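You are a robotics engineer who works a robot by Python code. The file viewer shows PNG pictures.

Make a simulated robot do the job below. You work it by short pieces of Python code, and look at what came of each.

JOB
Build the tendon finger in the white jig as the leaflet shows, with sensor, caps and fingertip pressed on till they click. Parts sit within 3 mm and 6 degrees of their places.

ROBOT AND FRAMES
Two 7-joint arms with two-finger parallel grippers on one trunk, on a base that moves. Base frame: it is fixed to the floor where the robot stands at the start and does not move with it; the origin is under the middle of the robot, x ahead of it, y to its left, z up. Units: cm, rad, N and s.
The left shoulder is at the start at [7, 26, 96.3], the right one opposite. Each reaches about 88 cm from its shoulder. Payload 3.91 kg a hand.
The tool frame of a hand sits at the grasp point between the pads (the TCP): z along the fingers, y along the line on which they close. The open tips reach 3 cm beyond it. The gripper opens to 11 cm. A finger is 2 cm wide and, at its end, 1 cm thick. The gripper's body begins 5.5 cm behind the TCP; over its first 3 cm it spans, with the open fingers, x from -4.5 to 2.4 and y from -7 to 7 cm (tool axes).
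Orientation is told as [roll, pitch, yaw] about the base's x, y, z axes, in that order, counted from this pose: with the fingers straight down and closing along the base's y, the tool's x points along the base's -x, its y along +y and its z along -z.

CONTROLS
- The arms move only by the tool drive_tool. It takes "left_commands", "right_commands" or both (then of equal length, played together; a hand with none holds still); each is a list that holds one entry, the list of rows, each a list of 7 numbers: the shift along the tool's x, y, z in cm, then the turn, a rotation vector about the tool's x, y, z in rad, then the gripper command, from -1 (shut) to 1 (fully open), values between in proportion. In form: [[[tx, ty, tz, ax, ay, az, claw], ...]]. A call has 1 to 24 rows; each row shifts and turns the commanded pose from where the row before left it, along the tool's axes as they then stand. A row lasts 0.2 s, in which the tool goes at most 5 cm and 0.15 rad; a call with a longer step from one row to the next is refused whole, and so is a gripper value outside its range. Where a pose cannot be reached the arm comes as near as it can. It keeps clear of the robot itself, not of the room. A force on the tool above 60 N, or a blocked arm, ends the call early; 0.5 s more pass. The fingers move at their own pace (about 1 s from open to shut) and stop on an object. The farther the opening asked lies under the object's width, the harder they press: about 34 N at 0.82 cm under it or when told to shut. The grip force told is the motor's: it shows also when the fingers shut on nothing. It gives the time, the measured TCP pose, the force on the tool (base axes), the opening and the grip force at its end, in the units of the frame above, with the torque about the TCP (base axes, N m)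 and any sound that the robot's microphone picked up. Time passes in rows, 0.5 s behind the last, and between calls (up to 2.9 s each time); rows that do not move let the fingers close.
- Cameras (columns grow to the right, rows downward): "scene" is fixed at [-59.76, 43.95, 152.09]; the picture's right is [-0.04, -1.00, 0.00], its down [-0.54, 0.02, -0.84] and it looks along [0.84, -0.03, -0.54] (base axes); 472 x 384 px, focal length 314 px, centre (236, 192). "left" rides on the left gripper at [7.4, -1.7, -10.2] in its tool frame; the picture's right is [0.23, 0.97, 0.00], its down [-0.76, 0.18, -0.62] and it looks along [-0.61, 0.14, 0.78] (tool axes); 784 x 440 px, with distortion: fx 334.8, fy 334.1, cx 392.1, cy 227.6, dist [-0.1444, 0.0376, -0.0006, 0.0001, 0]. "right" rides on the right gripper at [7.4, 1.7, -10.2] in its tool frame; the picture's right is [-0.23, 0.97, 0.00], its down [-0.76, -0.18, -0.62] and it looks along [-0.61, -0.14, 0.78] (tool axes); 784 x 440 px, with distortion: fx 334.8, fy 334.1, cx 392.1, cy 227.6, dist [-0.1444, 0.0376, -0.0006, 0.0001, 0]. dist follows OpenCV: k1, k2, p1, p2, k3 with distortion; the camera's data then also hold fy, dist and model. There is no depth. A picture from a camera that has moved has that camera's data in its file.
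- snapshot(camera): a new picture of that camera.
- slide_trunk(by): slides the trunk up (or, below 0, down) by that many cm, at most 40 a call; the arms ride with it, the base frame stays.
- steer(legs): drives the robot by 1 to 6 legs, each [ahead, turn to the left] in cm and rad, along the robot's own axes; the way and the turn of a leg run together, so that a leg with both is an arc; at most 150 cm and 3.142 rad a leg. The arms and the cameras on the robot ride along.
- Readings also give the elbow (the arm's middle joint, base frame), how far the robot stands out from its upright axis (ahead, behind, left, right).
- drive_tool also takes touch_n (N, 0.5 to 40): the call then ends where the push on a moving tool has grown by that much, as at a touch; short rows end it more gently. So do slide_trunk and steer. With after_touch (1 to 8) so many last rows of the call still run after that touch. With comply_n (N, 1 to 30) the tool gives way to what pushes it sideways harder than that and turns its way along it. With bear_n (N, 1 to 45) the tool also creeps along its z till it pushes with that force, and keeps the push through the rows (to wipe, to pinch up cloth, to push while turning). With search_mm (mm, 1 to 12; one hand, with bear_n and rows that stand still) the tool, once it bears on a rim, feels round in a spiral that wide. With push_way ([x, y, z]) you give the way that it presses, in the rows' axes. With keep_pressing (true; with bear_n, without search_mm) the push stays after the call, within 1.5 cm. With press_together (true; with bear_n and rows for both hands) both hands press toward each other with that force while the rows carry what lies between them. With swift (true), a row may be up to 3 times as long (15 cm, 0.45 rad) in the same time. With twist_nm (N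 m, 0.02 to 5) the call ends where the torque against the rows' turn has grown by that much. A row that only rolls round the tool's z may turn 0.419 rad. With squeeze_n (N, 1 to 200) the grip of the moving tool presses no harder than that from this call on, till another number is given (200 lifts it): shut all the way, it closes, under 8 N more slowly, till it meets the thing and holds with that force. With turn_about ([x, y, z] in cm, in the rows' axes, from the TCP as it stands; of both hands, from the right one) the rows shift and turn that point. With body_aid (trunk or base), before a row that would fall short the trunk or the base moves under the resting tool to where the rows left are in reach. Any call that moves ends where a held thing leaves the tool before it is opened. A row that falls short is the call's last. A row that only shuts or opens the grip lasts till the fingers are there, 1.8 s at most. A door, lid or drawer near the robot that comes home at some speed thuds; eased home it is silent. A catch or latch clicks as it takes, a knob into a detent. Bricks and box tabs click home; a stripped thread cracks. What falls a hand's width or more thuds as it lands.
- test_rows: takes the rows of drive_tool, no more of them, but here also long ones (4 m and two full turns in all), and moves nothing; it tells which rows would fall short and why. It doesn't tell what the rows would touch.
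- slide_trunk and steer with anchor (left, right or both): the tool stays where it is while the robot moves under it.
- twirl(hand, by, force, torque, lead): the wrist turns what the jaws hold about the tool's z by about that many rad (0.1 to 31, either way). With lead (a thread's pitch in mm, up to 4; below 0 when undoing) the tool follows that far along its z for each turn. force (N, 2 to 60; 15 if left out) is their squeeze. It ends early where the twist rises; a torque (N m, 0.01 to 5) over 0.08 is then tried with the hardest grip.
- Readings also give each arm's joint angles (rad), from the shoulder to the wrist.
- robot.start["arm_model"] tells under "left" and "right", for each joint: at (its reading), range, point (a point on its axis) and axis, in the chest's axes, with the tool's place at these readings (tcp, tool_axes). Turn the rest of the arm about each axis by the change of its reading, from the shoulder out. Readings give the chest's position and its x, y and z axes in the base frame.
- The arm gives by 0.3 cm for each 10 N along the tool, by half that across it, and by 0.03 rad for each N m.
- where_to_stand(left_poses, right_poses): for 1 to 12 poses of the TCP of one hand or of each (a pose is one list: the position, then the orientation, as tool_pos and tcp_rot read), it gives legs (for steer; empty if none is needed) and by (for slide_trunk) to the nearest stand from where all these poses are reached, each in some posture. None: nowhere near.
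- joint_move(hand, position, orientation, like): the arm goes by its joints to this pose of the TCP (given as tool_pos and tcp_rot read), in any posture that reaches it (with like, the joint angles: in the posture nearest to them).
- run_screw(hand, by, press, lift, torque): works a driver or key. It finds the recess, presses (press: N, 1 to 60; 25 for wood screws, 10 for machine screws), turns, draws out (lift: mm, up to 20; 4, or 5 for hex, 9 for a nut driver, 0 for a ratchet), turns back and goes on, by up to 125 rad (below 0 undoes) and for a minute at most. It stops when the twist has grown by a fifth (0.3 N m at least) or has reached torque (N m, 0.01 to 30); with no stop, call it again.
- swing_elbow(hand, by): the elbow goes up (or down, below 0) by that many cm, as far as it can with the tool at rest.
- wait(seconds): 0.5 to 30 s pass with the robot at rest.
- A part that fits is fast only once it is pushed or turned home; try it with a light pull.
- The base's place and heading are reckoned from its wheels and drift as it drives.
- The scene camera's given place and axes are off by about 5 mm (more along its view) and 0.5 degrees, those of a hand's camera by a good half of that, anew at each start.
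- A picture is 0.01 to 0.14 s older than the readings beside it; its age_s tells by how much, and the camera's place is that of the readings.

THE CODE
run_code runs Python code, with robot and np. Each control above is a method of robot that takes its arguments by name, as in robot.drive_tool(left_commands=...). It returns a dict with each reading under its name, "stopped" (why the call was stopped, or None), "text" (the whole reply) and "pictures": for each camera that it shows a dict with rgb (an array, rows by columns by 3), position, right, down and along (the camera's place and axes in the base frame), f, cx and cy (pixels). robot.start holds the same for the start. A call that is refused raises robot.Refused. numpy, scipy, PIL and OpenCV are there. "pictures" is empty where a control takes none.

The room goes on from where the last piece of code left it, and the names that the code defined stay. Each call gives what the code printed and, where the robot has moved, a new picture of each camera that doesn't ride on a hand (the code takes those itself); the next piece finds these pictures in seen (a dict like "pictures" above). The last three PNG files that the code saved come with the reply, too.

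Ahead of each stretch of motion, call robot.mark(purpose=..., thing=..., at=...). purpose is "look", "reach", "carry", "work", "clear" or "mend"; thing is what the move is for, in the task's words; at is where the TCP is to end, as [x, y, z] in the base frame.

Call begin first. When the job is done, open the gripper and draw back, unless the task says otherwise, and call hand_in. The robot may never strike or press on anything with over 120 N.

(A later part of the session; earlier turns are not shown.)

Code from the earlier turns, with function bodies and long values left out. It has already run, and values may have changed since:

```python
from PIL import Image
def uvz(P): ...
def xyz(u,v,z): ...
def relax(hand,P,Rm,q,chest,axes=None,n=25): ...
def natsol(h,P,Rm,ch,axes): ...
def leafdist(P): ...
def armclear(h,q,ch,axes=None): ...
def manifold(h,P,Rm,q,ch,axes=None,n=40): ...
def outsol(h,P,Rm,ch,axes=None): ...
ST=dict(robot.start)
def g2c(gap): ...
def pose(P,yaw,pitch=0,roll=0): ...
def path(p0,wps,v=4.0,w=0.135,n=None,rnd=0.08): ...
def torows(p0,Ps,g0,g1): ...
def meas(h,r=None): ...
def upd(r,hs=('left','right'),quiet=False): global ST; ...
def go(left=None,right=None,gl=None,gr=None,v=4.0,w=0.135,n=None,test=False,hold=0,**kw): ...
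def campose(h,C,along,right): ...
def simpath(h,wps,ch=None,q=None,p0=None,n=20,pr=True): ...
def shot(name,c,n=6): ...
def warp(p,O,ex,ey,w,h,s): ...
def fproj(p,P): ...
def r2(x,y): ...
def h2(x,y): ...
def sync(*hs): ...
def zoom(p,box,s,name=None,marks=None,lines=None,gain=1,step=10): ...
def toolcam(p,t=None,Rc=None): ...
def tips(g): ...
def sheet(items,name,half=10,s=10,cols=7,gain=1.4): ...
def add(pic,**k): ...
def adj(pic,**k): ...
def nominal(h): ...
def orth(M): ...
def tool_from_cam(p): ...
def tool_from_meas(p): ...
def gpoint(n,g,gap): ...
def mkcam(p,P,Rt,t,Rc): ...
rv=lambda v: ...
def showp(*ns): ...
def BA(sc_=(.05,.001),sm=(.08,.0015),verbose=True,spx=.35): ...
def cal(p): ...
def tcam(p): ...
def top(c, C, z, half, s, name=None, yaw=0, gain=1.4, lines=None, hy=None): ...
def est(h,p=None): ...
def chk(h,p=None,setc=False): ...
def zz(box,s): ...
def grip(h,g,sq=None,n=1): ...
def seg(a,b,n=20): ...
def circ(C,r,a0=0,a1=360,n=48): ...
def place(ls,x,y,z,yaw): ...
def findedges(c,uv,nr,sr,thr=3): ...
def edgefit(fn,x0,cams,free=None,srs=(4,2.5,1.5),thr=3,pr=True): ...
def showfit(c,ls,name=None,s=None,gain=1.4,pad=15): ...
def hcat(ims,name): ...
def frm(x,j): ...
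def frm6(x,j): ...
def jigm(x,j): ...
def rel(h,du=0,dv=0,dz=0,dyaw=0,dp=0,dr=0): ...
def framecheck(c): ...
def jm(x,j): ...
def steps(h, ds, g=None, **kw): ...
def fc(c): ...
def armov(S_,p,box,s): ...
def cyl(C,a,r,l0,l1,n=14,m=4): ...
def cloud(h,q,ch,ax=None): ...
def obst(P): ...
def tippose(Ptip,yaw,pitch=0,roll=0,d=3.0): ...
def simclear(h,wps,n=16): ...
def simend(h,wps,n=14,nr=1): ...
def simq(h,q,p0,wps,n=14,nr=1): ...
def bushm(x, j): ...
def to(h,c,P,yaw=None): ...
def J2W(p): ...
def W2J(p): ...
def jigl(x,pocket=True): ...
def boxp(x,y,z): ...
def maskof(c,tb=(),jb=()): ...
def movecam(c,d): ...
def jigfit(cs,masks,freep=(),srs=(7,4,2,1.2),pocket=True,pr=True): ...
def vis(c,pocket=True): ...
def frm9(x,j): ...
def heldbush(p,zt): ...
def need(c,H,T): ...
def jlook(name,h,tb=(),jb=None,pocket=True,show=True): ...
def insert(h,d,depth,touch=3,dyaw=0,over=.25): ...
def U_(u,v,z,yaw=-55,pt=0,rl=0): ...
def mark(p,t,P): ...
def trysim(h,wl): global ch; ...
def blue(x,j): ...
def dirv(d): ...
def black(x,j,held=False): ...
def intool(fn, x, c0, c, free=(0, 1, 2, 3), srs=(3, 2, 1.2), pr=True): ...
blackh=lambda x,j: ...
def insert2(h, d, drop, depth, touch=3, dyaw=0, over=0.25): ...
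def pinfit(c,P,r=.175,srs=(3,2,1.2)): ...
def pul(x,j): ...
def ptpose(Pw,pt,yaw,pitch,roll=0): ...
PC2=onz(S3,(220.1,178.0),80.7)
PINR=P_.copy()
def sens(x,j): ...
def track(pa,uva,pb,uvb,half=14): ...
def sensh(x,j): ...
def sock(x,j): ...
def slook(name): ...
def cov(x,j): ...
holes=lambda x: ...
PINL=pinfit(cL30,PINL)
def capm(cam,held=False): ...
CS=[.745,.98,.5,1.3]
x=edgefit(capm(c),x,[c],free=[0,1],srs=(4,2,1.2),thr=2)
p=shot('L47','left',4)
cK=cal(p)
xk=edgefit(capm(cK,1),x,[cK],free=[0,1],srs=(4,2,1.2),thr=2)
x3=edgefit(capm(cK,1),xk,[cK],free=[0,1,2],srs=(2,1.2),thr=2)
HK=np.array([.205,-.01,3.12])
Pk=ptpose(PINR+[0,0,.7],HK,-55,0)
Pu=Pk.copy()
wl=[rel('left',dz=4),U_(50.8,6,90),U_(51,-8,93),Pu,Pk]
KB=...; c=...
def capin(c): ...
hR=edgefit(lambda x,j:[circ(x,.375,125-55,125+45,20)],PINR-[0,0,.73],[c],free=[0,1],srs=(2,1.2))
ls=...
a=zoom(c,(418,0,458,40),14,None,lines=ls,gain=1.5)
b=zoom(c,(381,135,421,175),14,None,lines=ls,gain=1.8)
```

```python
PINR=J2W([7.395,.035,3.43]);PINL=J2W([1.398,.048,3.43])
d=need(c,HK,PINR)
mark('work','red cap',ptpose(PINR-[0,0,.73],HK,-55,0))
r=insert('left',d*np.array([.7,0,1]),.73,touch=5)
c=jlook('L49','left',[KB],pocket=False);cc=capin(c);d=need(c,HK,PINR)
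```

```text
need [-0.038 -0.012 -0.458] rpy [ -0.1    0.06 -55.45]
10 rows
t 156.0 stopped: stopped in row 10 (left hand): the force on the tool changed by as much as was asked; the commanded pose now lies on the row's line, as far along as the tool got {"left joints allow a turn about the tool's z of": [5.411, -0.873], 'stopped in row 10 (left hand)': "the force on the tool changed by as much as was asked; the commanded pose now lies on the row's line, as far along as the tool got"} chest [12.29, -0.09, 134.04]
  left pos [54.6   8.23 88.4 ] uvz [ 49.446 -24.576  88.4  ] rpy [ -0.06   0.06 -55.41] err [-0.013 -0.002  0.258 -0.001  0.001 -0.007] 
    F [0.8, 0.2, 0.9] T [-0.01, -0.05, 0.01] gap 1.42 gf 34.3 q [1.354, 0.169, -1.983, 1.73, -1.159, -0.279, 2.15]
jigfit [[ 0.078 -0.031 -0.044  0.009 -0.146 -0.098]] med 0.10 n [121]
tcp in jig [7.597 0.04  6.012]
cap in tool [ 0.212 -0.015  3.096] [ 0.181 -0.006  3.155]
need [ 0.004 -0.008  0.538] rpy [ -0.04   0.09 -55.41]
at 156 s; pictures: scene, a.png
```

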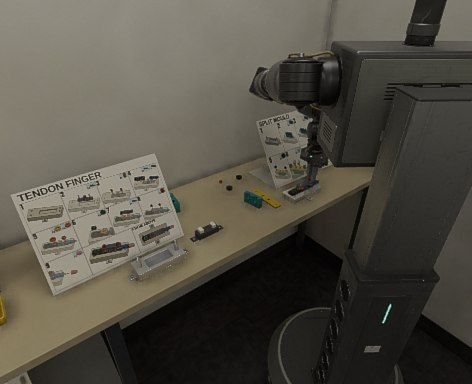

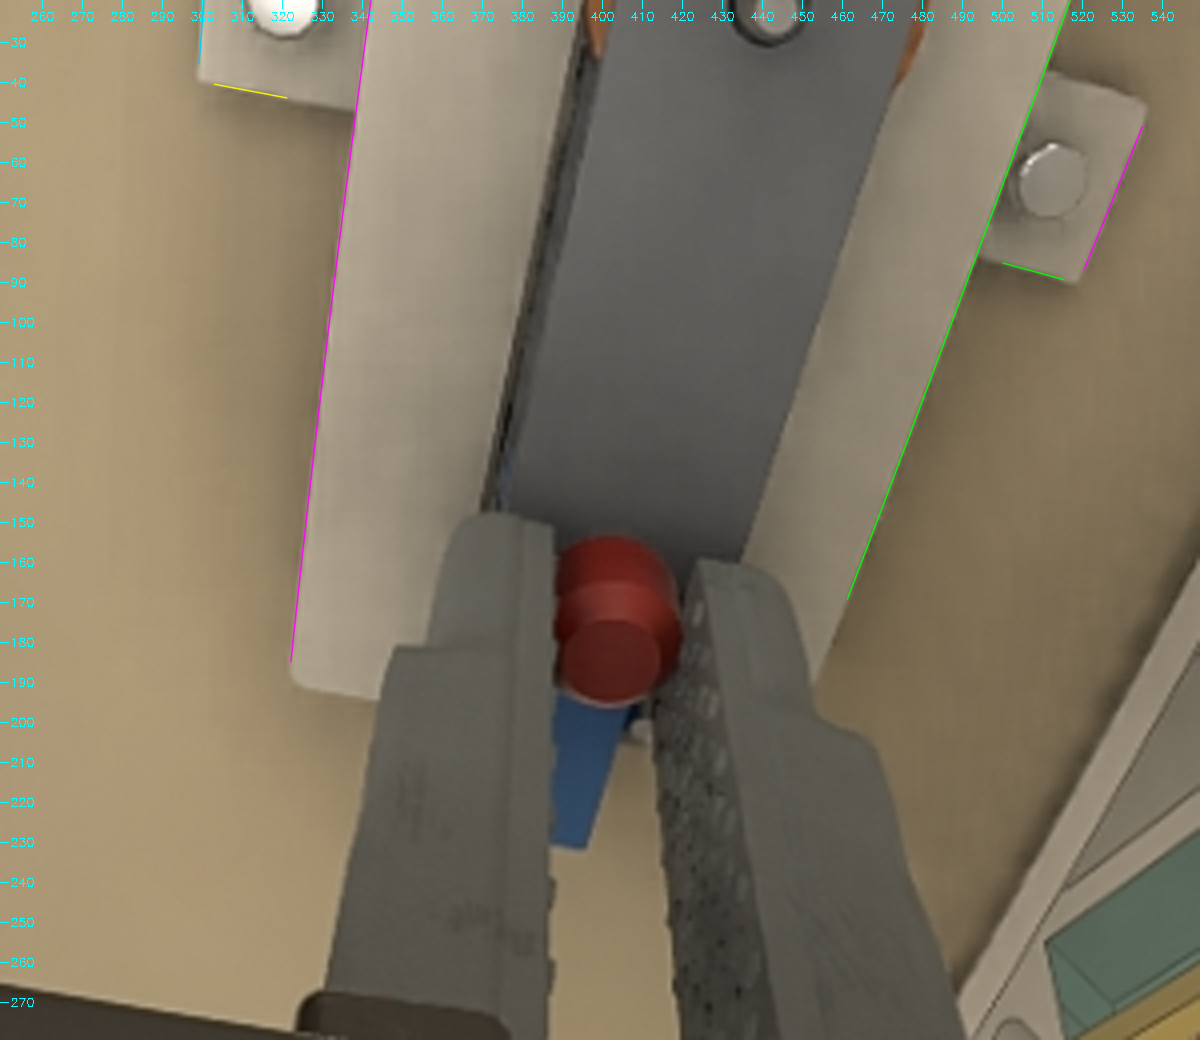

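```python
r=steps('left',[(0,0,-.12)]*9,touch_n=18)
print(r['text'][:900])
c=jlook('L50','left',[KB],pocket=False);cc=capin(c);d=need(c,HK,PINR)
```

```text
t 158.2 stopped: stopped in row 8 (left hand): the force on the tool changed by as much as was asked; the commanded pose now lies on the row's line, as far along as the tool got {"left joints allow a turn about the tool's z of": [5.411, -0.873], 'heard': 'snap', 'stopped in row 8 (left hand)': "the force on the tool changed by as much as was asked; the commanded pose now lies on the row's line, as far along as the tool got"} chest [12.3, -0.08, 134.02]
  left pos [54.67  8.19 88.12] uvz [ 49.481 -24.649  88.12 ] rpy [ -0.17   0.06 -55.41] err [ 0.09  -0.11   0.814 -0.003  0.001 -0.007] 
    F [0.5, -0.1, 1.9] T [0.0, 0.01, 0.03] gap 1.42 gf 33.7 q [1.349, 0.169, -1.979, 1.726, -1.161, -0.279, 2.147]
time: 158.2
left_tool_pos: [54.67, 8.19, 88.12]
left_tcp_rot: [-0.003, 0.001, -0.967]
left_force: [0.5, -0.1, 1.9]
left_torque: [0.0, 0.01, 0.03]
left_finger_gap: 1.42
left_gripper_force: 33.7
left_joint angles: [1.349, 0.169, -1.979, 1.726, -1.161, -0.279, 2.147]
left_elbow: [56.06, 29.31, 124.58]
right_tool_pos: [80.33, -16.45, 88.05]
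right_tcp_rot: [0.003, 0.781, -2.604]
right_force: [0.4, -0.5, 0.3]
right_torque: [0.02, 0.0, 0.0]
right_finger_gap: 2.98
right_gripper_force: 0.1
right_joint angles: [1.044, 0.506, -1.595, 1.253, -0.312, -0.34, -1.723]
right_elbow: [49.04, -42.18, 116.65]
left joints allow a turn about the tool's z of: [5.411, -0.873]
trunk travel left (down, up): [-85.0, 9.0]
robot x, y, heading: [12.18, -0.22, -0.004]
stands out: [71.7, 28.4, 36.1, 48.7]
chest position: [12.3, -0.08, 134.02]
chest axes: [[1.0, -0.0002, -0.0002], [0.0002, 1.0, 0.0], [0.0002, 0.0, 1.0]]

jigfit [[ 0.038  0.003  0.078  0.18  -0.127 -0.543]] med 0.13 n [122]
tcp in jig [7.621 0.025 5.899]
cap in tool [ 0.21  -0.015  3.096] [ 0.168 -0.003  3.176]
need [0.023 0.016 0.651] rpy [ -0.12   0.09 -55.42]
at 158 s; pictures: scene, a.png
```

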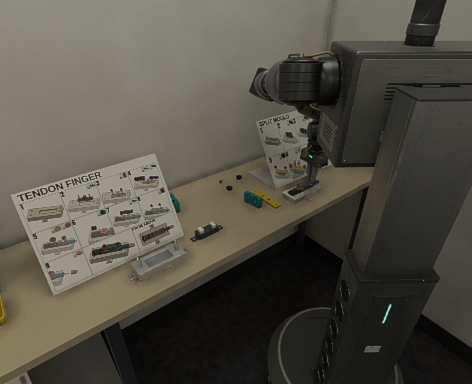

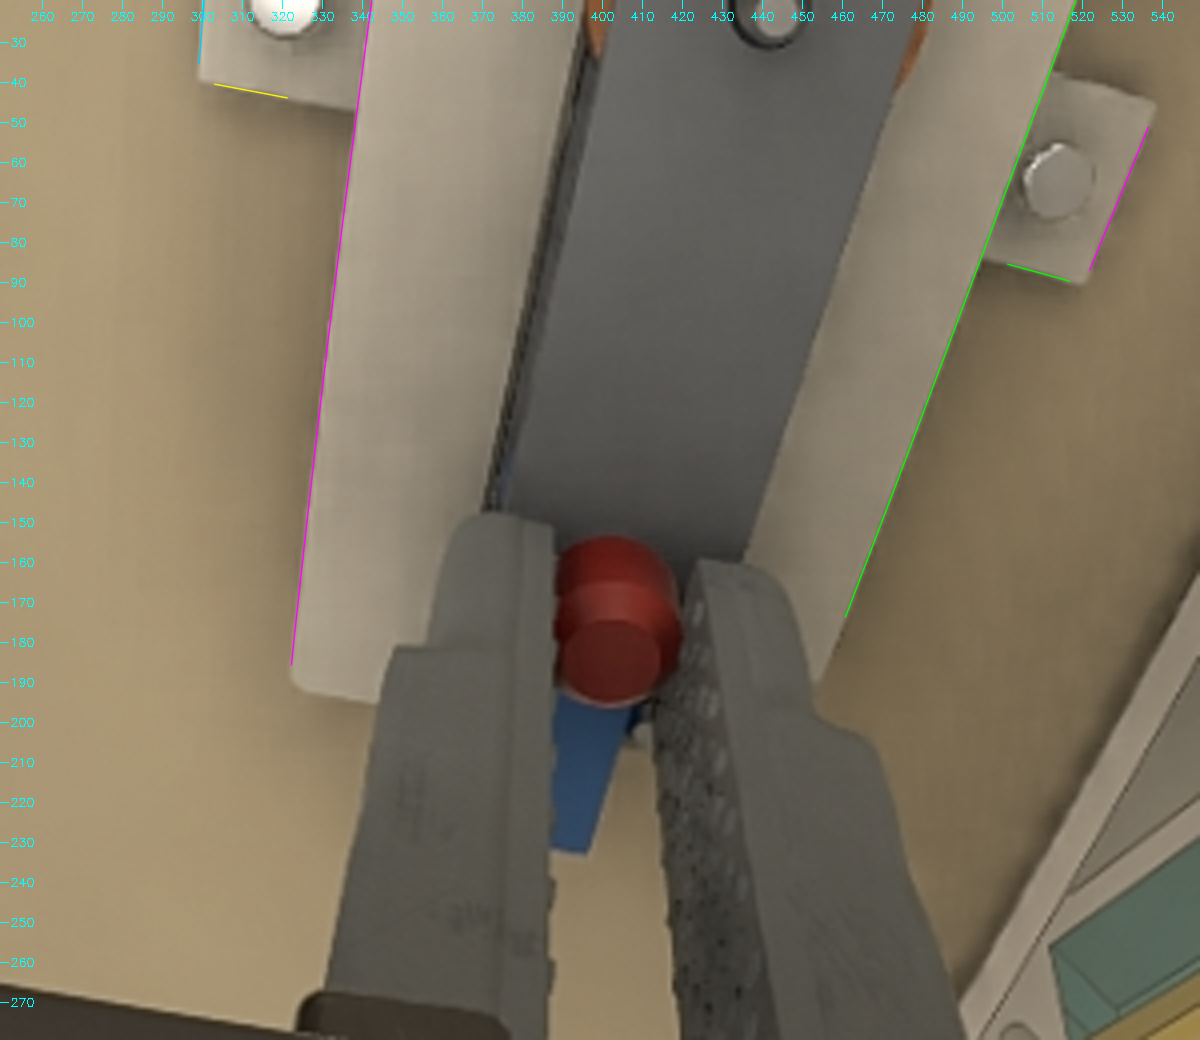

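```python
c0=c
r=steps('left',[(0,0,.14)]*2,touch_n=4)
c=jlook('L51','left',[KB],pocket=False,show=False);d=need(c,HK,PINR)
for q in (c0,c):
    x_=edgefit(lambda x,j:[circ(x,.175,n=24)],PINL,[q],free=[0,1],pr=False);print('pinL px',fproj(q,[x_]))
a=zoom(c0,(370,0,540,240),4,None,gain=1.3);b=zoom(c,(370,0,540,240),4,None,gain=1.3)
Image.fromarray(np.hstack([a,b])).save('a.png')
Image.fromarray(np.clip(128+3*(a.astype(int)-b),0,255).astype(np.uint8)).save('b.png')
```

```text
t 159.1 stopped: None {"left joints allow a turn about the tool's z of": [5.411, -0.873]} chest [12.3, -0.09, 134.05]
  left pos [54.63  8.27 88.37] uvz [ 49.494 -24.56   88.37 ] rpy [ -0.06   0.   -55.41] err [ 0.008  0.032 -0.06  -0.001  0.    -0.007] 
    F [-0.6, -0.8, -2.1] T [-0.05, 0.0, 0.0] gap 1.42 gf 34.0 q [1.351, 0.173, -1.977, 1.731, -1.161, -0.281, 2.149]
jigfit [[ 0.03   0.053  0.04   0.143 -0.056 -0.299]] med 0.10 n [121]
tcp in jig [7.577 0.07  6.042]
need [-0.023 -0.024  0.508] rpy [ -0.09   0.01 -55.39]
pinL px [[443.778  23.173]]
pinL px [[443.679  23.025]]
at 159 s; pictures: scene, a.png, b.png
```

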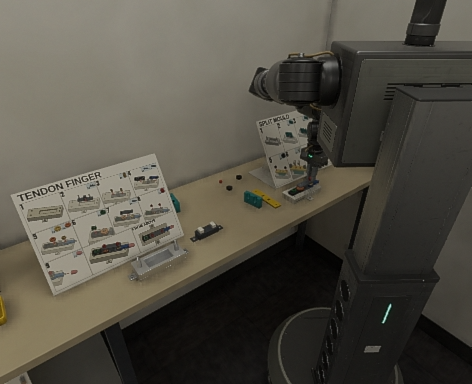

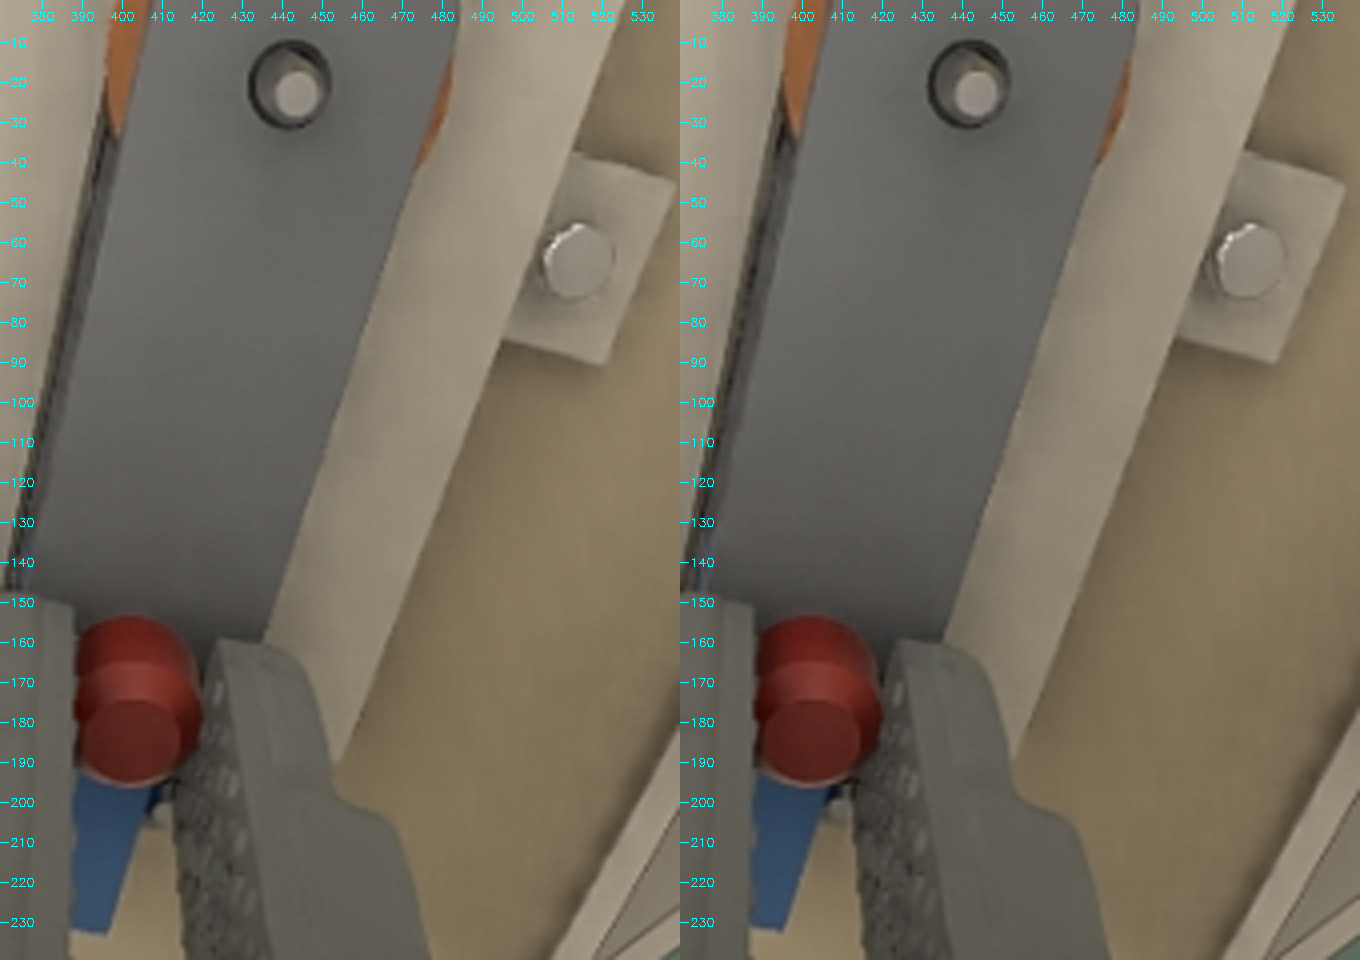

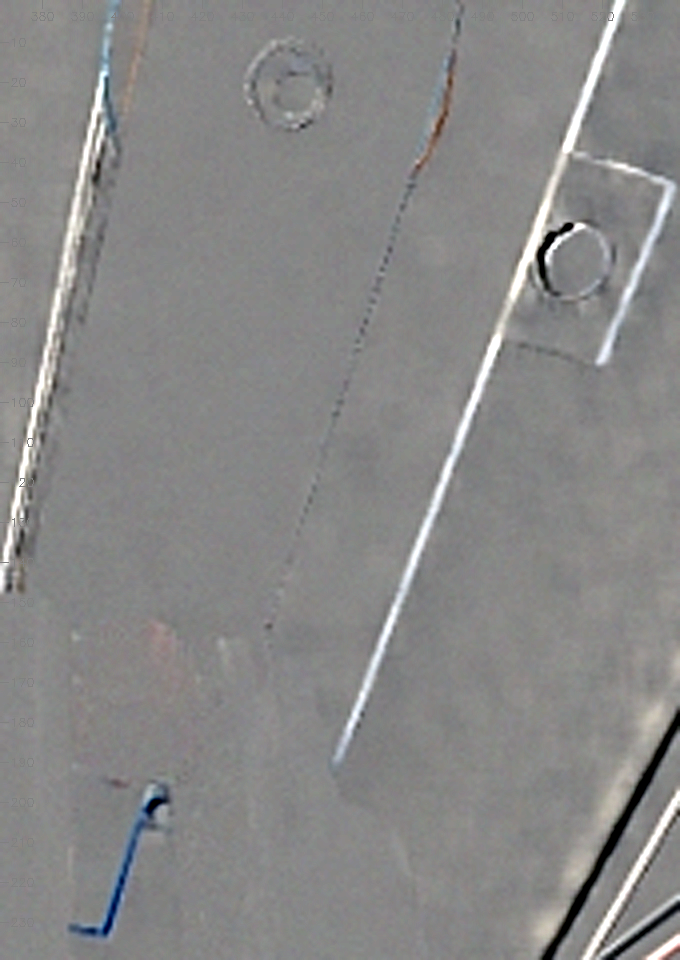

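```python
r=steps('left',[(0,0,-.12)]*4,touch_n=4)
u2=uvz(PC2)
wl=[rel('left',dz=4),U_(52,-8,93),U_(65,1,92),U_(u2[0]-.5,u2[1],89),U_(u2[0],u2[1],85.8)]
ok=trysim('left',wl)
mark('clear','red cap',wl[0])
r=grip('left',g2c(3.2))
c=jlook('L52','left',[KB],pocket=False,show=False)
xr=edgefit(capm(c),np.r_[PINR-[0,0,.7],CS],[c],free=[0,1],srs=(3,2,1.2),thr=2);print(W2J(xr[:3]));pl=pinfit(c,PINL)
zoom(c,(280,0,560,270),3,'b.png',gain=1.3)
if ok:
    mark('reach','second red cap',np.r_[PC2[:2],83.2])
    r=go(left=wl)
    p=shot('L53','left',4);c=cal(p)
    zoom(c,(250,20,560,260),3,'a.png',marks=fproj(c,[PC2]))
```

```text
t 160.4 stopped: stopped in row 4 (left hand): the force on the tool changed by as much as was asked; the commanded pose now lies on the row's line, as far along as the tool got {"left joints allow a turn about the tool's z of": [5.411, -0.873], 'stopped in row 4 (left hand)': "the force on the tool changed by as much as was asked; the commanded pose now lies on the row's line, as far along as the tool got"} chest [12.27, -0.09, 134.05]
  left pos [54.7   8.25 88.25] uvz [ 49.54  -24.617  88.25 ] rpy [ -0.06   0.06 -55.41] err [ 0.078  0.012  0.3   -0.001  0.001 -0.007] 
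    F [-0.2, -0.1, 0.6] T [0.0, 0.01, -0.02] gap 1.42 gf 33.7 q [1.347, 0.171, -1.979, 1.726, -1.161, -0.281, 2.145]
[ 1.3   0.88 -1.94  1.33 -0.97 -0.04  1.08] (0.0, array([16.6,  6.8, 32.7,  6.9]), 0.1)
15 rows; every row is in reach
t 161.2 stopped: None {'left_mean force': [-0.07, 0.35, 0.34], 'right_mean force': [-0.19, -0.04, -0.12], "left joints allow a turn about the tool's z of": [5.411, -0.873]} chest [12.29, -0.1, 134.05]
  left pos [54.66  8.28 88.27] uvz [ 49.524 -24.569  88.27 ] rpy [ -0.06   0.06 -55.41] err [ 0.011  0.058  0.033 -0.001  0.001 -0.007] 
    F [0.1, 0.7, -0.1] T [0.0, -0.02, -0.01] gap 3.19 gf 0.1 q [1.347, 0.173, -1.979, 1.724, -1.161, -0.283, 2.143]
jigfit [[ 0.062  0.093 -0.037  0.201 -0.205 -0.086]] med 0.10 n [108]
tcp in jig [7.581 0.128 5.885]
fit [54.569  8.406 85.06   0.745  0.98   0.5    1.3  ] med 0.14 n 94
[7.435 0.047 2.73 ]
fit [51.084 13.287 85.76 ] med 0.09 n 24
pin [1.437 0.044 3.43 ]
t 164.6 stopped: None {"left joints allow a turn about the tool's z of": [4.189, -2.094]} chest [12.2, -0.06, 134.09]
  left pos [62.34 46.84 86.01] uvz [77.932  2.612 86.01 ] rpy [ -0.17   0.06 -55.41] err [-0.026  0.051  0.21  -0.003  0.001 -0.007] 
    F [-0.1, 0.1, -0.4] T [0.0, 0.02, -0.02] gap 3.19 gf 0.0 q [1.356, 0.869, -2.053, 1.342, -0.915, 0.003, 1.112]
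at 165 s; pictures: scene, b.png, a.png
```

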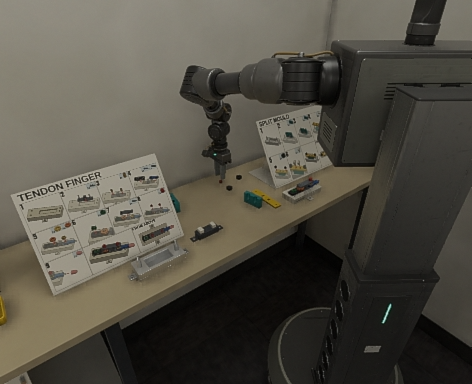

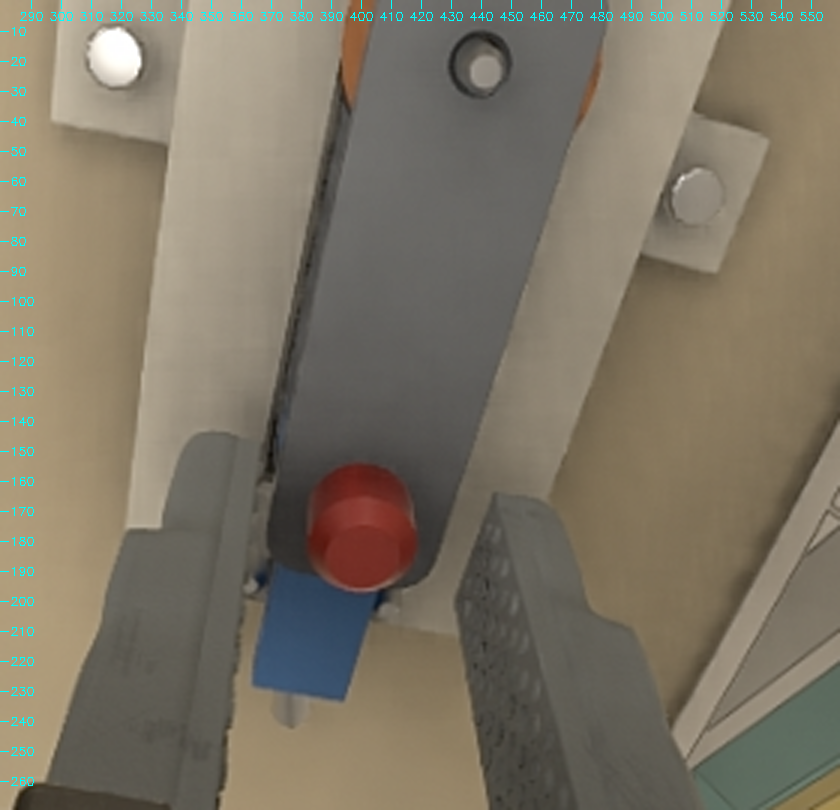

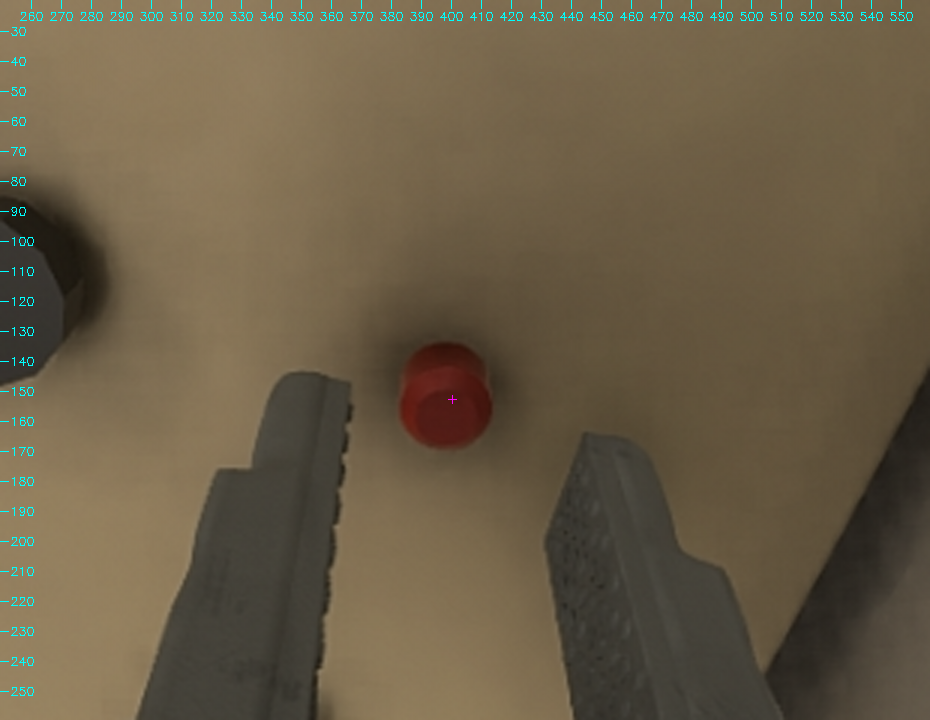

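```python
x=edgefit(capm(c),np.r_[PC2[:2],80,CS],[c],free=[0,1],srs=(4,2,1.2),thr=2)
x3=edgefit(capm(c),x,[c],free=[0,1,2],srs=(2,1.2),thr=2)
print(c['P'],uvz(x[:3]-c['P']))
P=to('left',c,[x[0],x[1],83.22],-55.2)
Pm=P.copy();Pm[2]+=1.2
r=go(left=[Pm,P],n=5)
p=shot('L54','left',4);c=cal(p)
x=edgefit(capm(c),x,[c],free=[0,1],srs=(4,2,1.2),thr=2)
print('cap in tool',c['Rt'].T@(x[:3]-c['P']))
x3=edgefit(capm(c),x,[c],free=[0,1,2],srs=(2,1.2),thr=2)
print('cap in tool',c['Rt'].T@(x3[:3]-c['P']))
showfit(c,capm(c)(x,0),'a.png',pad=45);
```

```text
fit [62.324 46.687 80.     0.745  0.98   0.5    1.3  ] med 0.12 n 96
fit [62.336 46.677 79.968  0.745  0.98   0.5    1.3  ] med 0.13 n 96
[62.312 46.823 85.972] [-0.067 -0.119 -5.972]
t 166.1 stopped: None {"left joints allow a turn about the tool's z of": [4.363, -2.094]} chest [12.22, -0.04, 134.08]
  left pos [62.59 46.72 83.19] uvz [78.068  2.371 83.19 ] rpy [ -0.06   0.11 -54.83] err [ 0.211  0.067  0.142 -0.001  0.002 -0.001] 
    F [-0.3, 0.1, 0.8] T [-0.01, -0.01, 0.02] gap 3.19 gf 0.1 q [1.288, 0.829, -2.047, 1.26, -0.864, 0.012, 1.096]
fit [62.355 46.707 80.     0.745  0.98   0.5    1.3  ] med 0.14 n 94
cap in tool [ 0.042 -0.099  3.132]
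fit [62.374 46.691 79.955  0.745  0.98   0.5    1.3  ] med 0.13 n 95
cap in tool [ 0.017 -0.093  3.177]
at 166 s; pictures: scene, a.png
```

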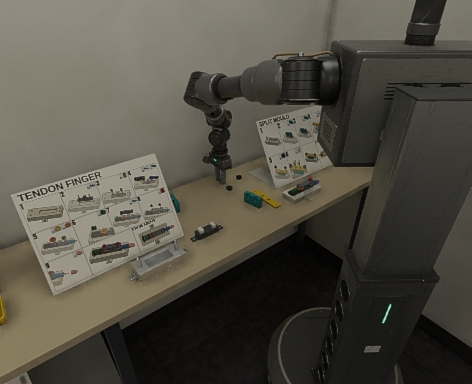

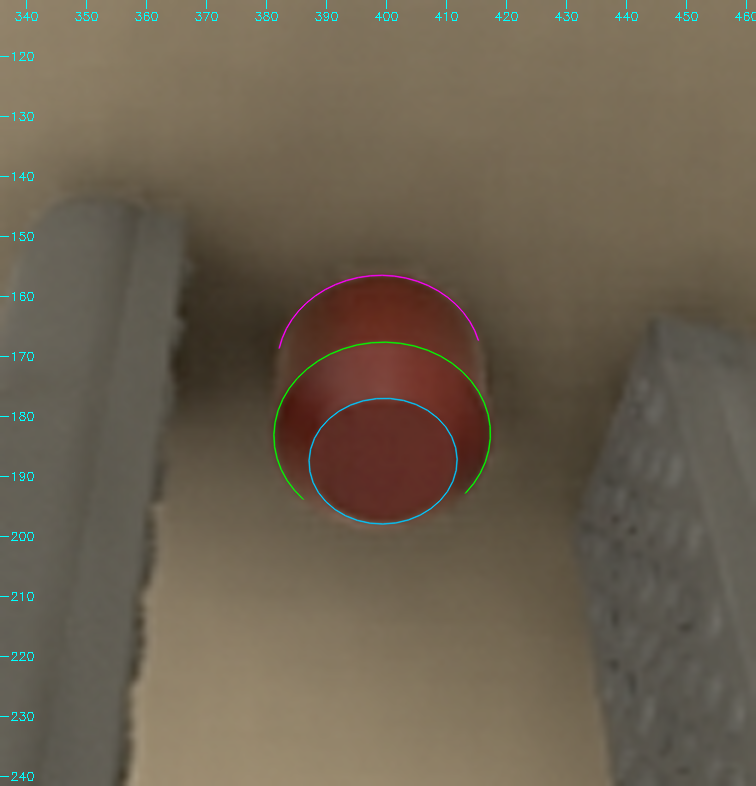

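```python
r=grip('left',-1,200)
p=shot('L55','left',4);cK=cal(p)
xk=edgefit(capm(cK,1),x+np.r_[xyz(.08,0,0),0,0,0,0],[cK],free=[0,1],srs=(4,2,1.2),thr=2)
Ha=cK['Rt'].T@(xk[:3]-cK['P'])
x3=edgefit(capm(cK,1),xk,[cK],free=[0,1,2],srs=(2,1.2),thr=2)
Hb=cK['Rt'].T@(x3[:3]-cK['P']);print(Ha,Hb)
showfit(cK,capm(cK,1)(xk,0),'b.png',pad=45,s=5)
HK=(Ha+Hb)/2
PINR=J2W([7.43,.045,3.43]);PINL=J2W([1.43,.046,3.43])
Pk=ptpose(PINL+[0,0,.75],HK,-55,0)
Pu=Pk.copy();Pu[2]=92.5
wl=[rel('left',dz=5),U_(65,1,92),U_(52,-8,93),Pu,Pk]
if 1.3<ST['left_finger_gap']<1.55 and abs(HK[1])<.1 and trysim('left',wl):
    mark('carry','second red cap',ptpose(PINL-[0,0,.7],HK,-55,0))
    r=go(left=wl)
    c=jlook('L56','left',[KB],pocket=False);cc=capin(c)
    d=need(c,HK,PINL)
```

```text
t 166.9 stopped: None {'left_mean force': [0.03, 0.2, 0.41], 'right_mean force': [-0.17, 0.19, 0.03], "left joints allow a turn about the tool's z of": [4.363, -2.094]} chest [12.21, -0.05, 134.08]
  left pos [62.61 46.72 83.17] uvz [78.085  2.359 83.17 ] rpy [ -0.06   0.11 -54.83] err [ 0.231  0.067  0.122 -0.001  0.002 -0.001] 
    F [0.3, 0.2, 0.5] T [0.01, -0.02, 0.01] gap 1.42 gf 34.1 q [1.288, 0.829, -2.047, 1.258, -0.864, 0.012, 1.096]
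fit [62.428 46.761 80.     0.745  0.98   0.5    1.3  ] med 0.16 n 80
fit [62.432 46.758 79.991  0.745  0.98   0.5    1.3  ] med 0.16 n 80
[ 0.053 -0.021  3.112] [ 0.048 -0.019  3.121]
[ 1.44  0.26 -2.12  1.96 -1.07 -0.33  2.26] (0.0, array([16.1,  6.8, 32.2,  7.1]), 0.09)
14 rows; every row is in reach
t 170.2 stopped: None {"left joints allow a turn about the tool's z of": [5.236, -0.698]} chest [12.31, 0.02, 133.94]
  left pos [51.19 13.26 89.71] uvz [ 49.538 -18.499  89.71 ] rpy [ -0.06   0.23 -55.29] err [ 0.063 -0.004  0.084 -0.001  0.004 -0.005] 
    F [-0.1, 0.9, 0.0] T [-0.02, 0.0, 0.01] gap 1.42 gf 34.3 q [1.351, 0.307, -1.972, 1.948, -1.208, -0.363, 2.224]
jigfit [[ 0.051  0.038 -0.03   0.194 -0.064 -0.114]] med 0.11 n [132]
tcp in jig [1.538 0.173 7.254]
cap in tool [ 0.057 -0.023  3.112] [ 0.086 -0.031  3.057]
need [-0.106  0.045 -0.708] rpy [ -0.03   0.2  -55.26]
at 170 s; pictures: scene, b.png, a.png
```

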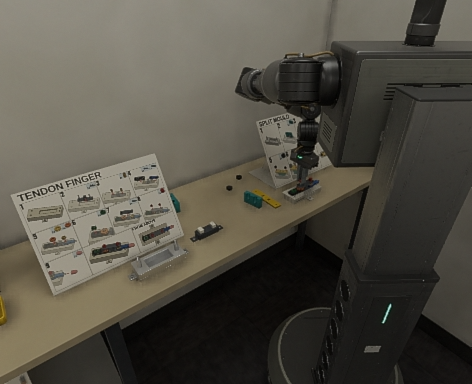

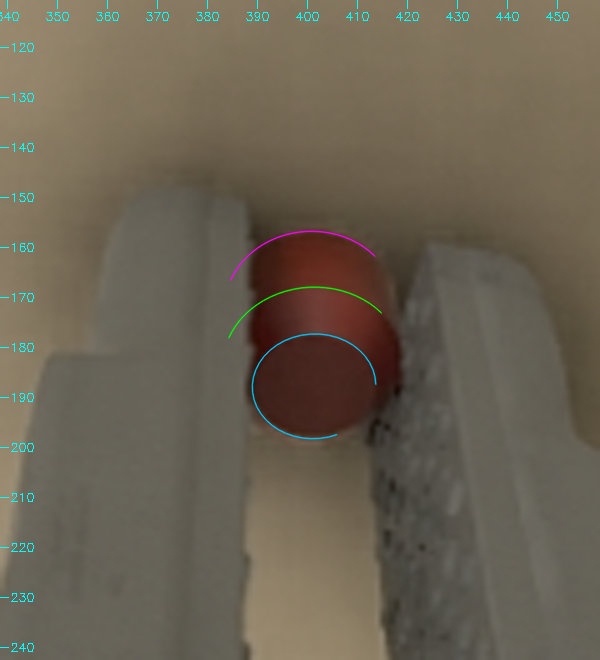

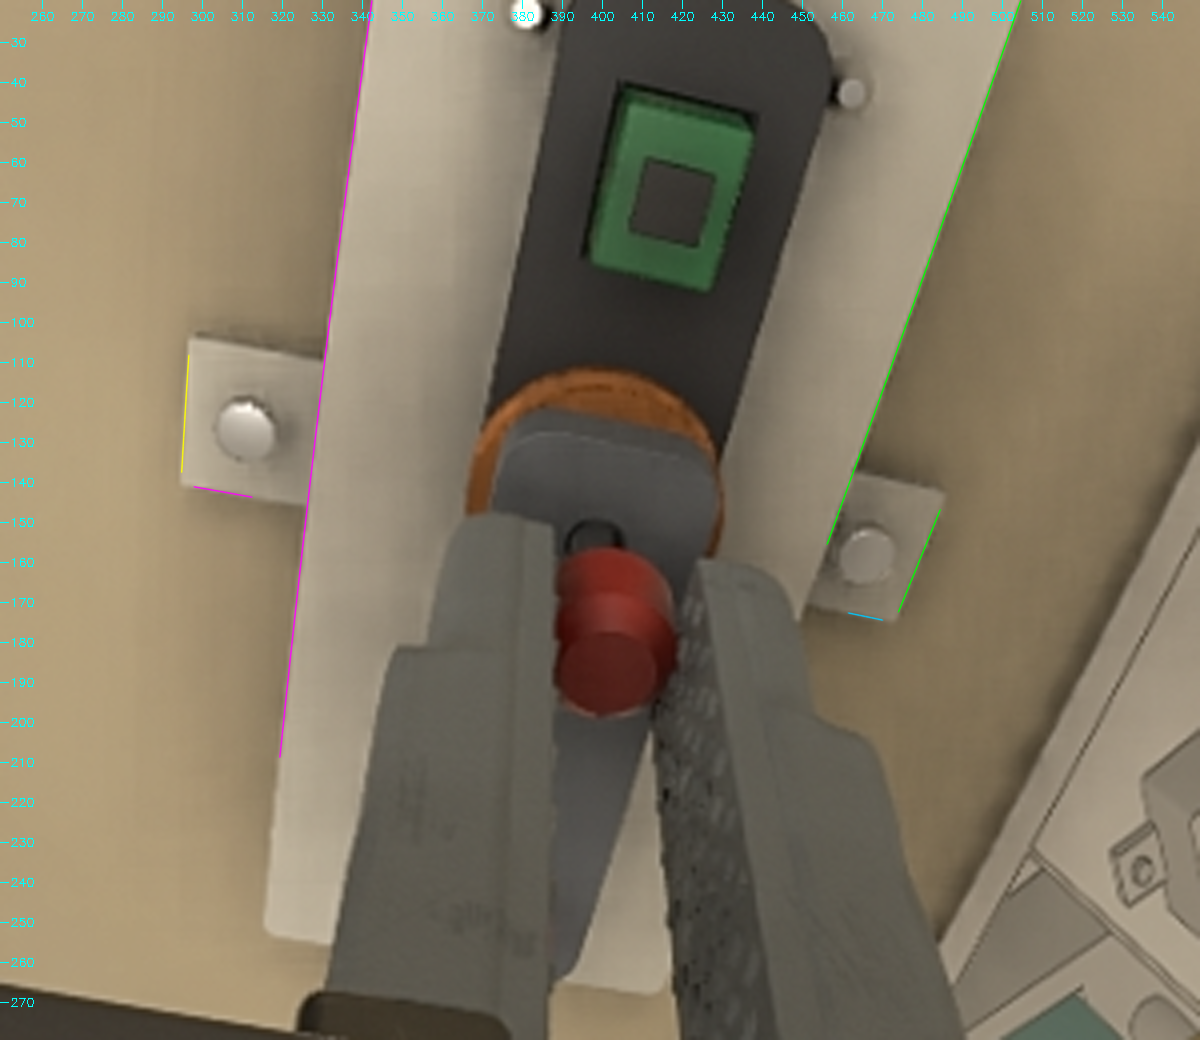

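```python
hL=edgefit(lambda x,j:[circ(x,.375,125-70,125+70,24)],PINL-[0,0,.73],[c],free=[0,1],srs=(2,1.2));print('holeL',W2J(hL))
r=steps('left',[(-.045,.015,-.2),(-.045,.015,-.2)])
c=jlook('L57','left',[KB],pocket=False,show=False);cc=capin(c)
d=need(c,HK,PINL)
hL=edgefit(lambda x,j:[circ(x,.375,125-50,125+50,24)],PINL-[0,0,.73],[c],free=[0,1],srs=(2,1.2));print('holeL',W2J(hL))
zoom(c,(370,130,430,190),12,'a.png',lines=[fproj(c,circ(PINL,.175)),fproj(c,circ(PINL-[0,0,.73],.375))],gain=1.6);
```

```text
fit [51.112 13.281 85.03 ] med 0.12 n 24
holeL [1.458 0.063 2.7  ]
t 170.8 stopped: None {"left joints allow a turn about the tool's z of": [5.236, -0.698]} chest [12.3, 0.0, 133.94]
  left pos [51.16 13.47 89.34] uvz [ 49.634 -18.31   89.34 ] rpy [ -0.06   0.23 -55.29] err [ 0.124  0.233  0.114 -0.001  0.004 -0.005] 
    F [-0.3, -1.0, 0.7] T [0.03, 0.01, 0.0] gap 1.42 gf 34.3 q [1.346, 0.309, -1.974, 1.946, -1.204, -0.368, 2.22]
jigfit [[ 0.017  0.019 -0.037  0.083 -0.091  0.869]] med 0.09 n [135]
tcp in jig [1.431 0.158 7.009]
cap in tool [ 0.056 -0.023  3.112] [ 0.096 -0.035  3.035]
need [-0.093 -0.061 -0.463] rpy [  0.02   0.19 -55.24]
fit [51.108 13.272 85.03 ] med 0.15 n 24
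holeL [1.463 0.055 2.7  ]
at 171 s; pictures: scene, a.png
```

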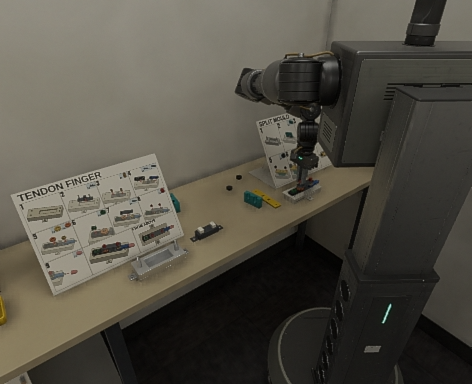

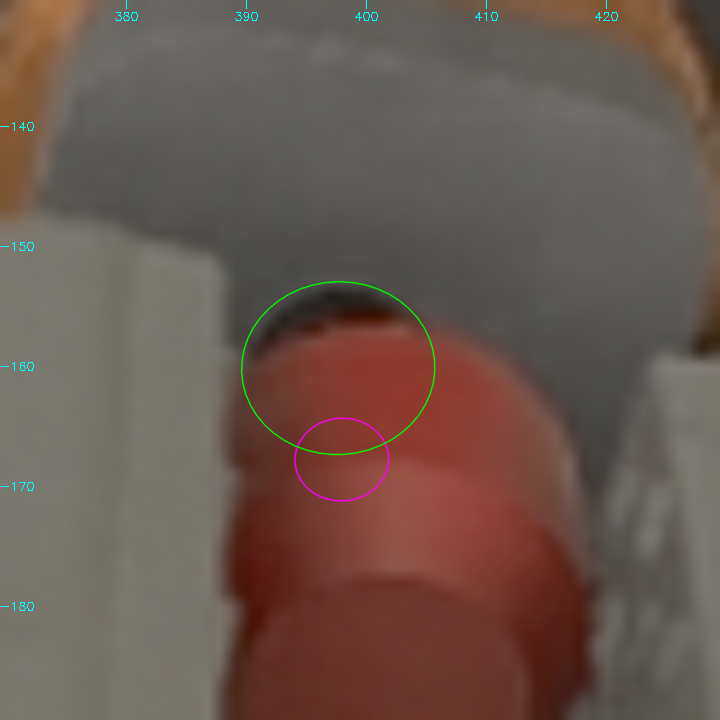

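```python
mark('work','second red cap',ptpose(PINL-[0,0,.7],HK,-55,0))
r=insert('left',np.array([-.08,-.065,d[2]]),.7,touch=5)
c=jlook('L58','left',[KB],pocket=False);cc=capin(c);d=need(c,HK,PINL)
```

```text
10 rows
t 173.2 stopped: stopped in row 10 (left hand): the force on the tool changed by as much as was asked; the commanded pose now lies on the row's line, as far along as the tool got {"left joints allow a turn about the tool's z of": [5.236, -0.873], 'stopped in row 10 (left hand)': "the force on the tool changed by as much as was asked; the commanded pose now lies on the row's line, as far along as the tool got"} chest [12.3, -0.01, 133.93]
  left pos [50.94 13.06 88.3 ] uvz [ 49.219 -18.52   88.3  ] rpy [ -0.06   0.23 -55.29] err [-0.068 -0.078  0.487 -0.001  0.004 -0.005] 
    F [-1.1, -0.1, 0.9] T [-0.04, -0.01, 0.02] gap 1.42 gf 33.6 q [1.323, 0.305, -1.979, 1.923, -1.194, -0.384, 2.201]
jigfit [[ 0.058  0.102  0.001  0.264 -0.143  1.084]] med 0.11 n [125]
tcp in jig [ 1.473 -0.013  6.024]
cap in tool [ 0.054 -0.02   3.112] [ 0.093 -0.032  3.036]
need [ 0.078 -0.016  0.522] rpy [  0.01   0.18 -55.24]
at 173 s; pictures: scene, a.png
```

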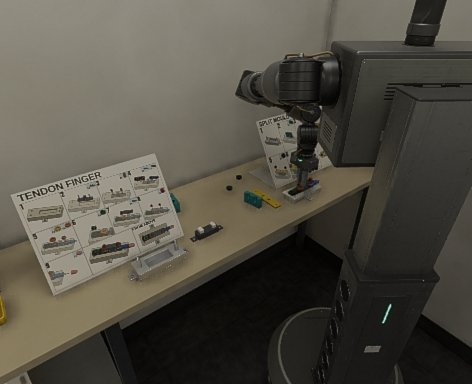

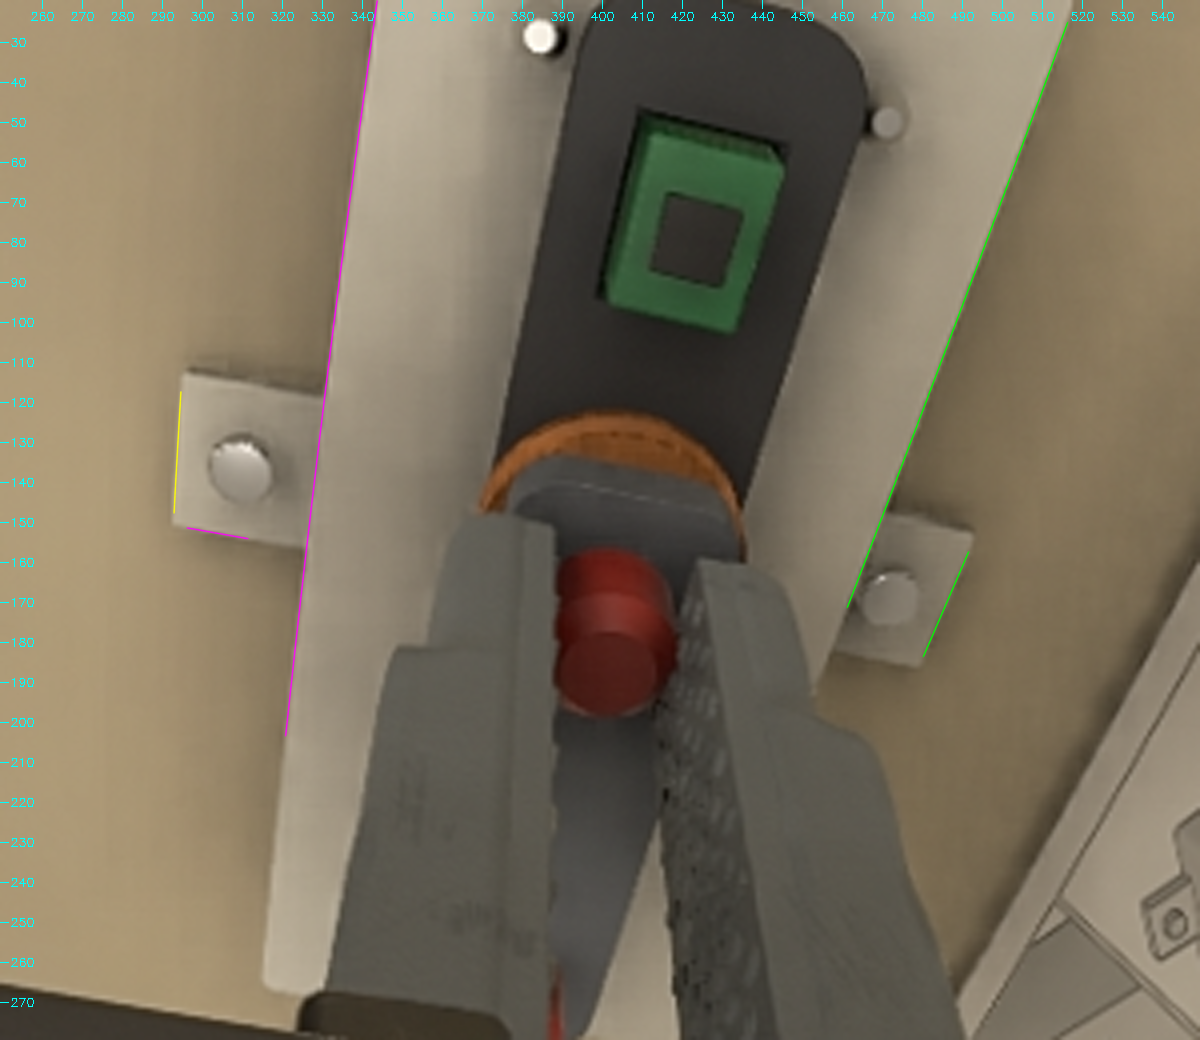

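```python
r=steps('left',[(0.02,0,-.12)]*2+[(0,0,-.12)]*7,touch_n=18)
c=jlook('L59','left',[KB],pocket=False,show=False);cc=capin(c);d=need(c,HK,PINL)
print(r.get('heard'))
```

```text
t 175.5 stopped: stopped in row 9 (left hand): the force on the tool changed by as much as was asked; the commanded pose now lies on the row's line, as far along as the tool got {"left joints allow a turn about the tool's z of": [5.236, -0.873], 'heard': 'snap', 'stopped in row 9 (left hand)': "the force on the tool changed by as much as was asked; the commanded pose now lies on the row's line, as far along as the tool got"} chest [12.28, 0.0, 133.91]
  left pos [51.01 13.1  88.21] uvz [ 49.299 -18.527  88.21 ] rpy [ -0.06   0.34 -55.35] err [-0.022 -0.045  0.937 -0.001  0.006 -0.006] 
    F [-0.2, -0.2, 0.8] T [0.01, 0.02, -0.03] gap 1.43 gf 33.9 q [1.319, 0.307, -1.976, 1.916, -1.194, -0.382, 2.192]
jigfit [[ 0.079  0.162 -0.046  0.115 -0.022  0.272]] med 0.09 n [125]
tcp in jig [1.484 0.075 5.889]
cap in tool [ 0.039 -0.012  3.112] [-0.002  0.     3.188]
need [-0.008 -0.012  0.657] rpy [ -0.04   0.28 -55.33]
snap
at 176 s; pictures: scene
```

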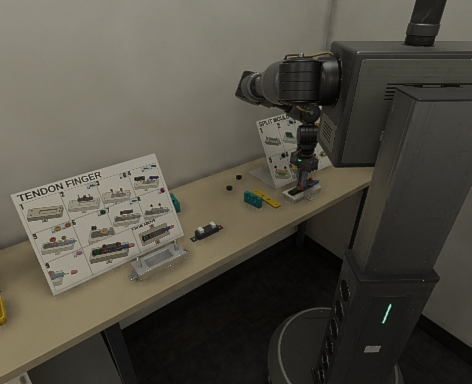

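```python
c0=c
r=steps('left',[(0,0,.14)]*2,touch_n=4)
c=jlook('L60','left',[KB],pocket=False,show=False);d=need(c,HK,PINL)
a=zoom(c0,(340,10,510,280),3,None,gain=1.3);b=zoom(c,(340,10,510,280),3,None,gain=1.3)
Image.fromarray(np.hstack([b,np.clip(128+3*(a.astype(int)-b),0,255).astype(np.uint8)])).save('a.png')
```

```text
t 176.3 stopped: None {"left joints allow a turn about the tool's z of": [5.236, -0.873]} chest [12.32, -0.01, 133.94]
  left pos [51.12 13.29 88.42] uvz [ 49.498 -18.435  88.42 ] rpy [ -0.06   0.34 -55.29] err [ 0.062  0.186 -0.125 -0.001  0.006 -0.005] 
    F [-0.2, -0.2, -1.6] T [0.04, 0.06, -0.03] gap 1.43 gf 33.9 q [1.321, 0.307, -1.974, 1.922, -1.197, -0.382, 2.197]
jigfit [[ 0.085  0.021 -0.025  0.075 -0.23   0.425]] med 0.10 n [125]
tcp in jig [1.511 0.083 6.033]
need [-0.016  0.012  0.512] rpy [ -0.04   0.32 -55.25]
at 176 s; pictures: scene, a.png
```

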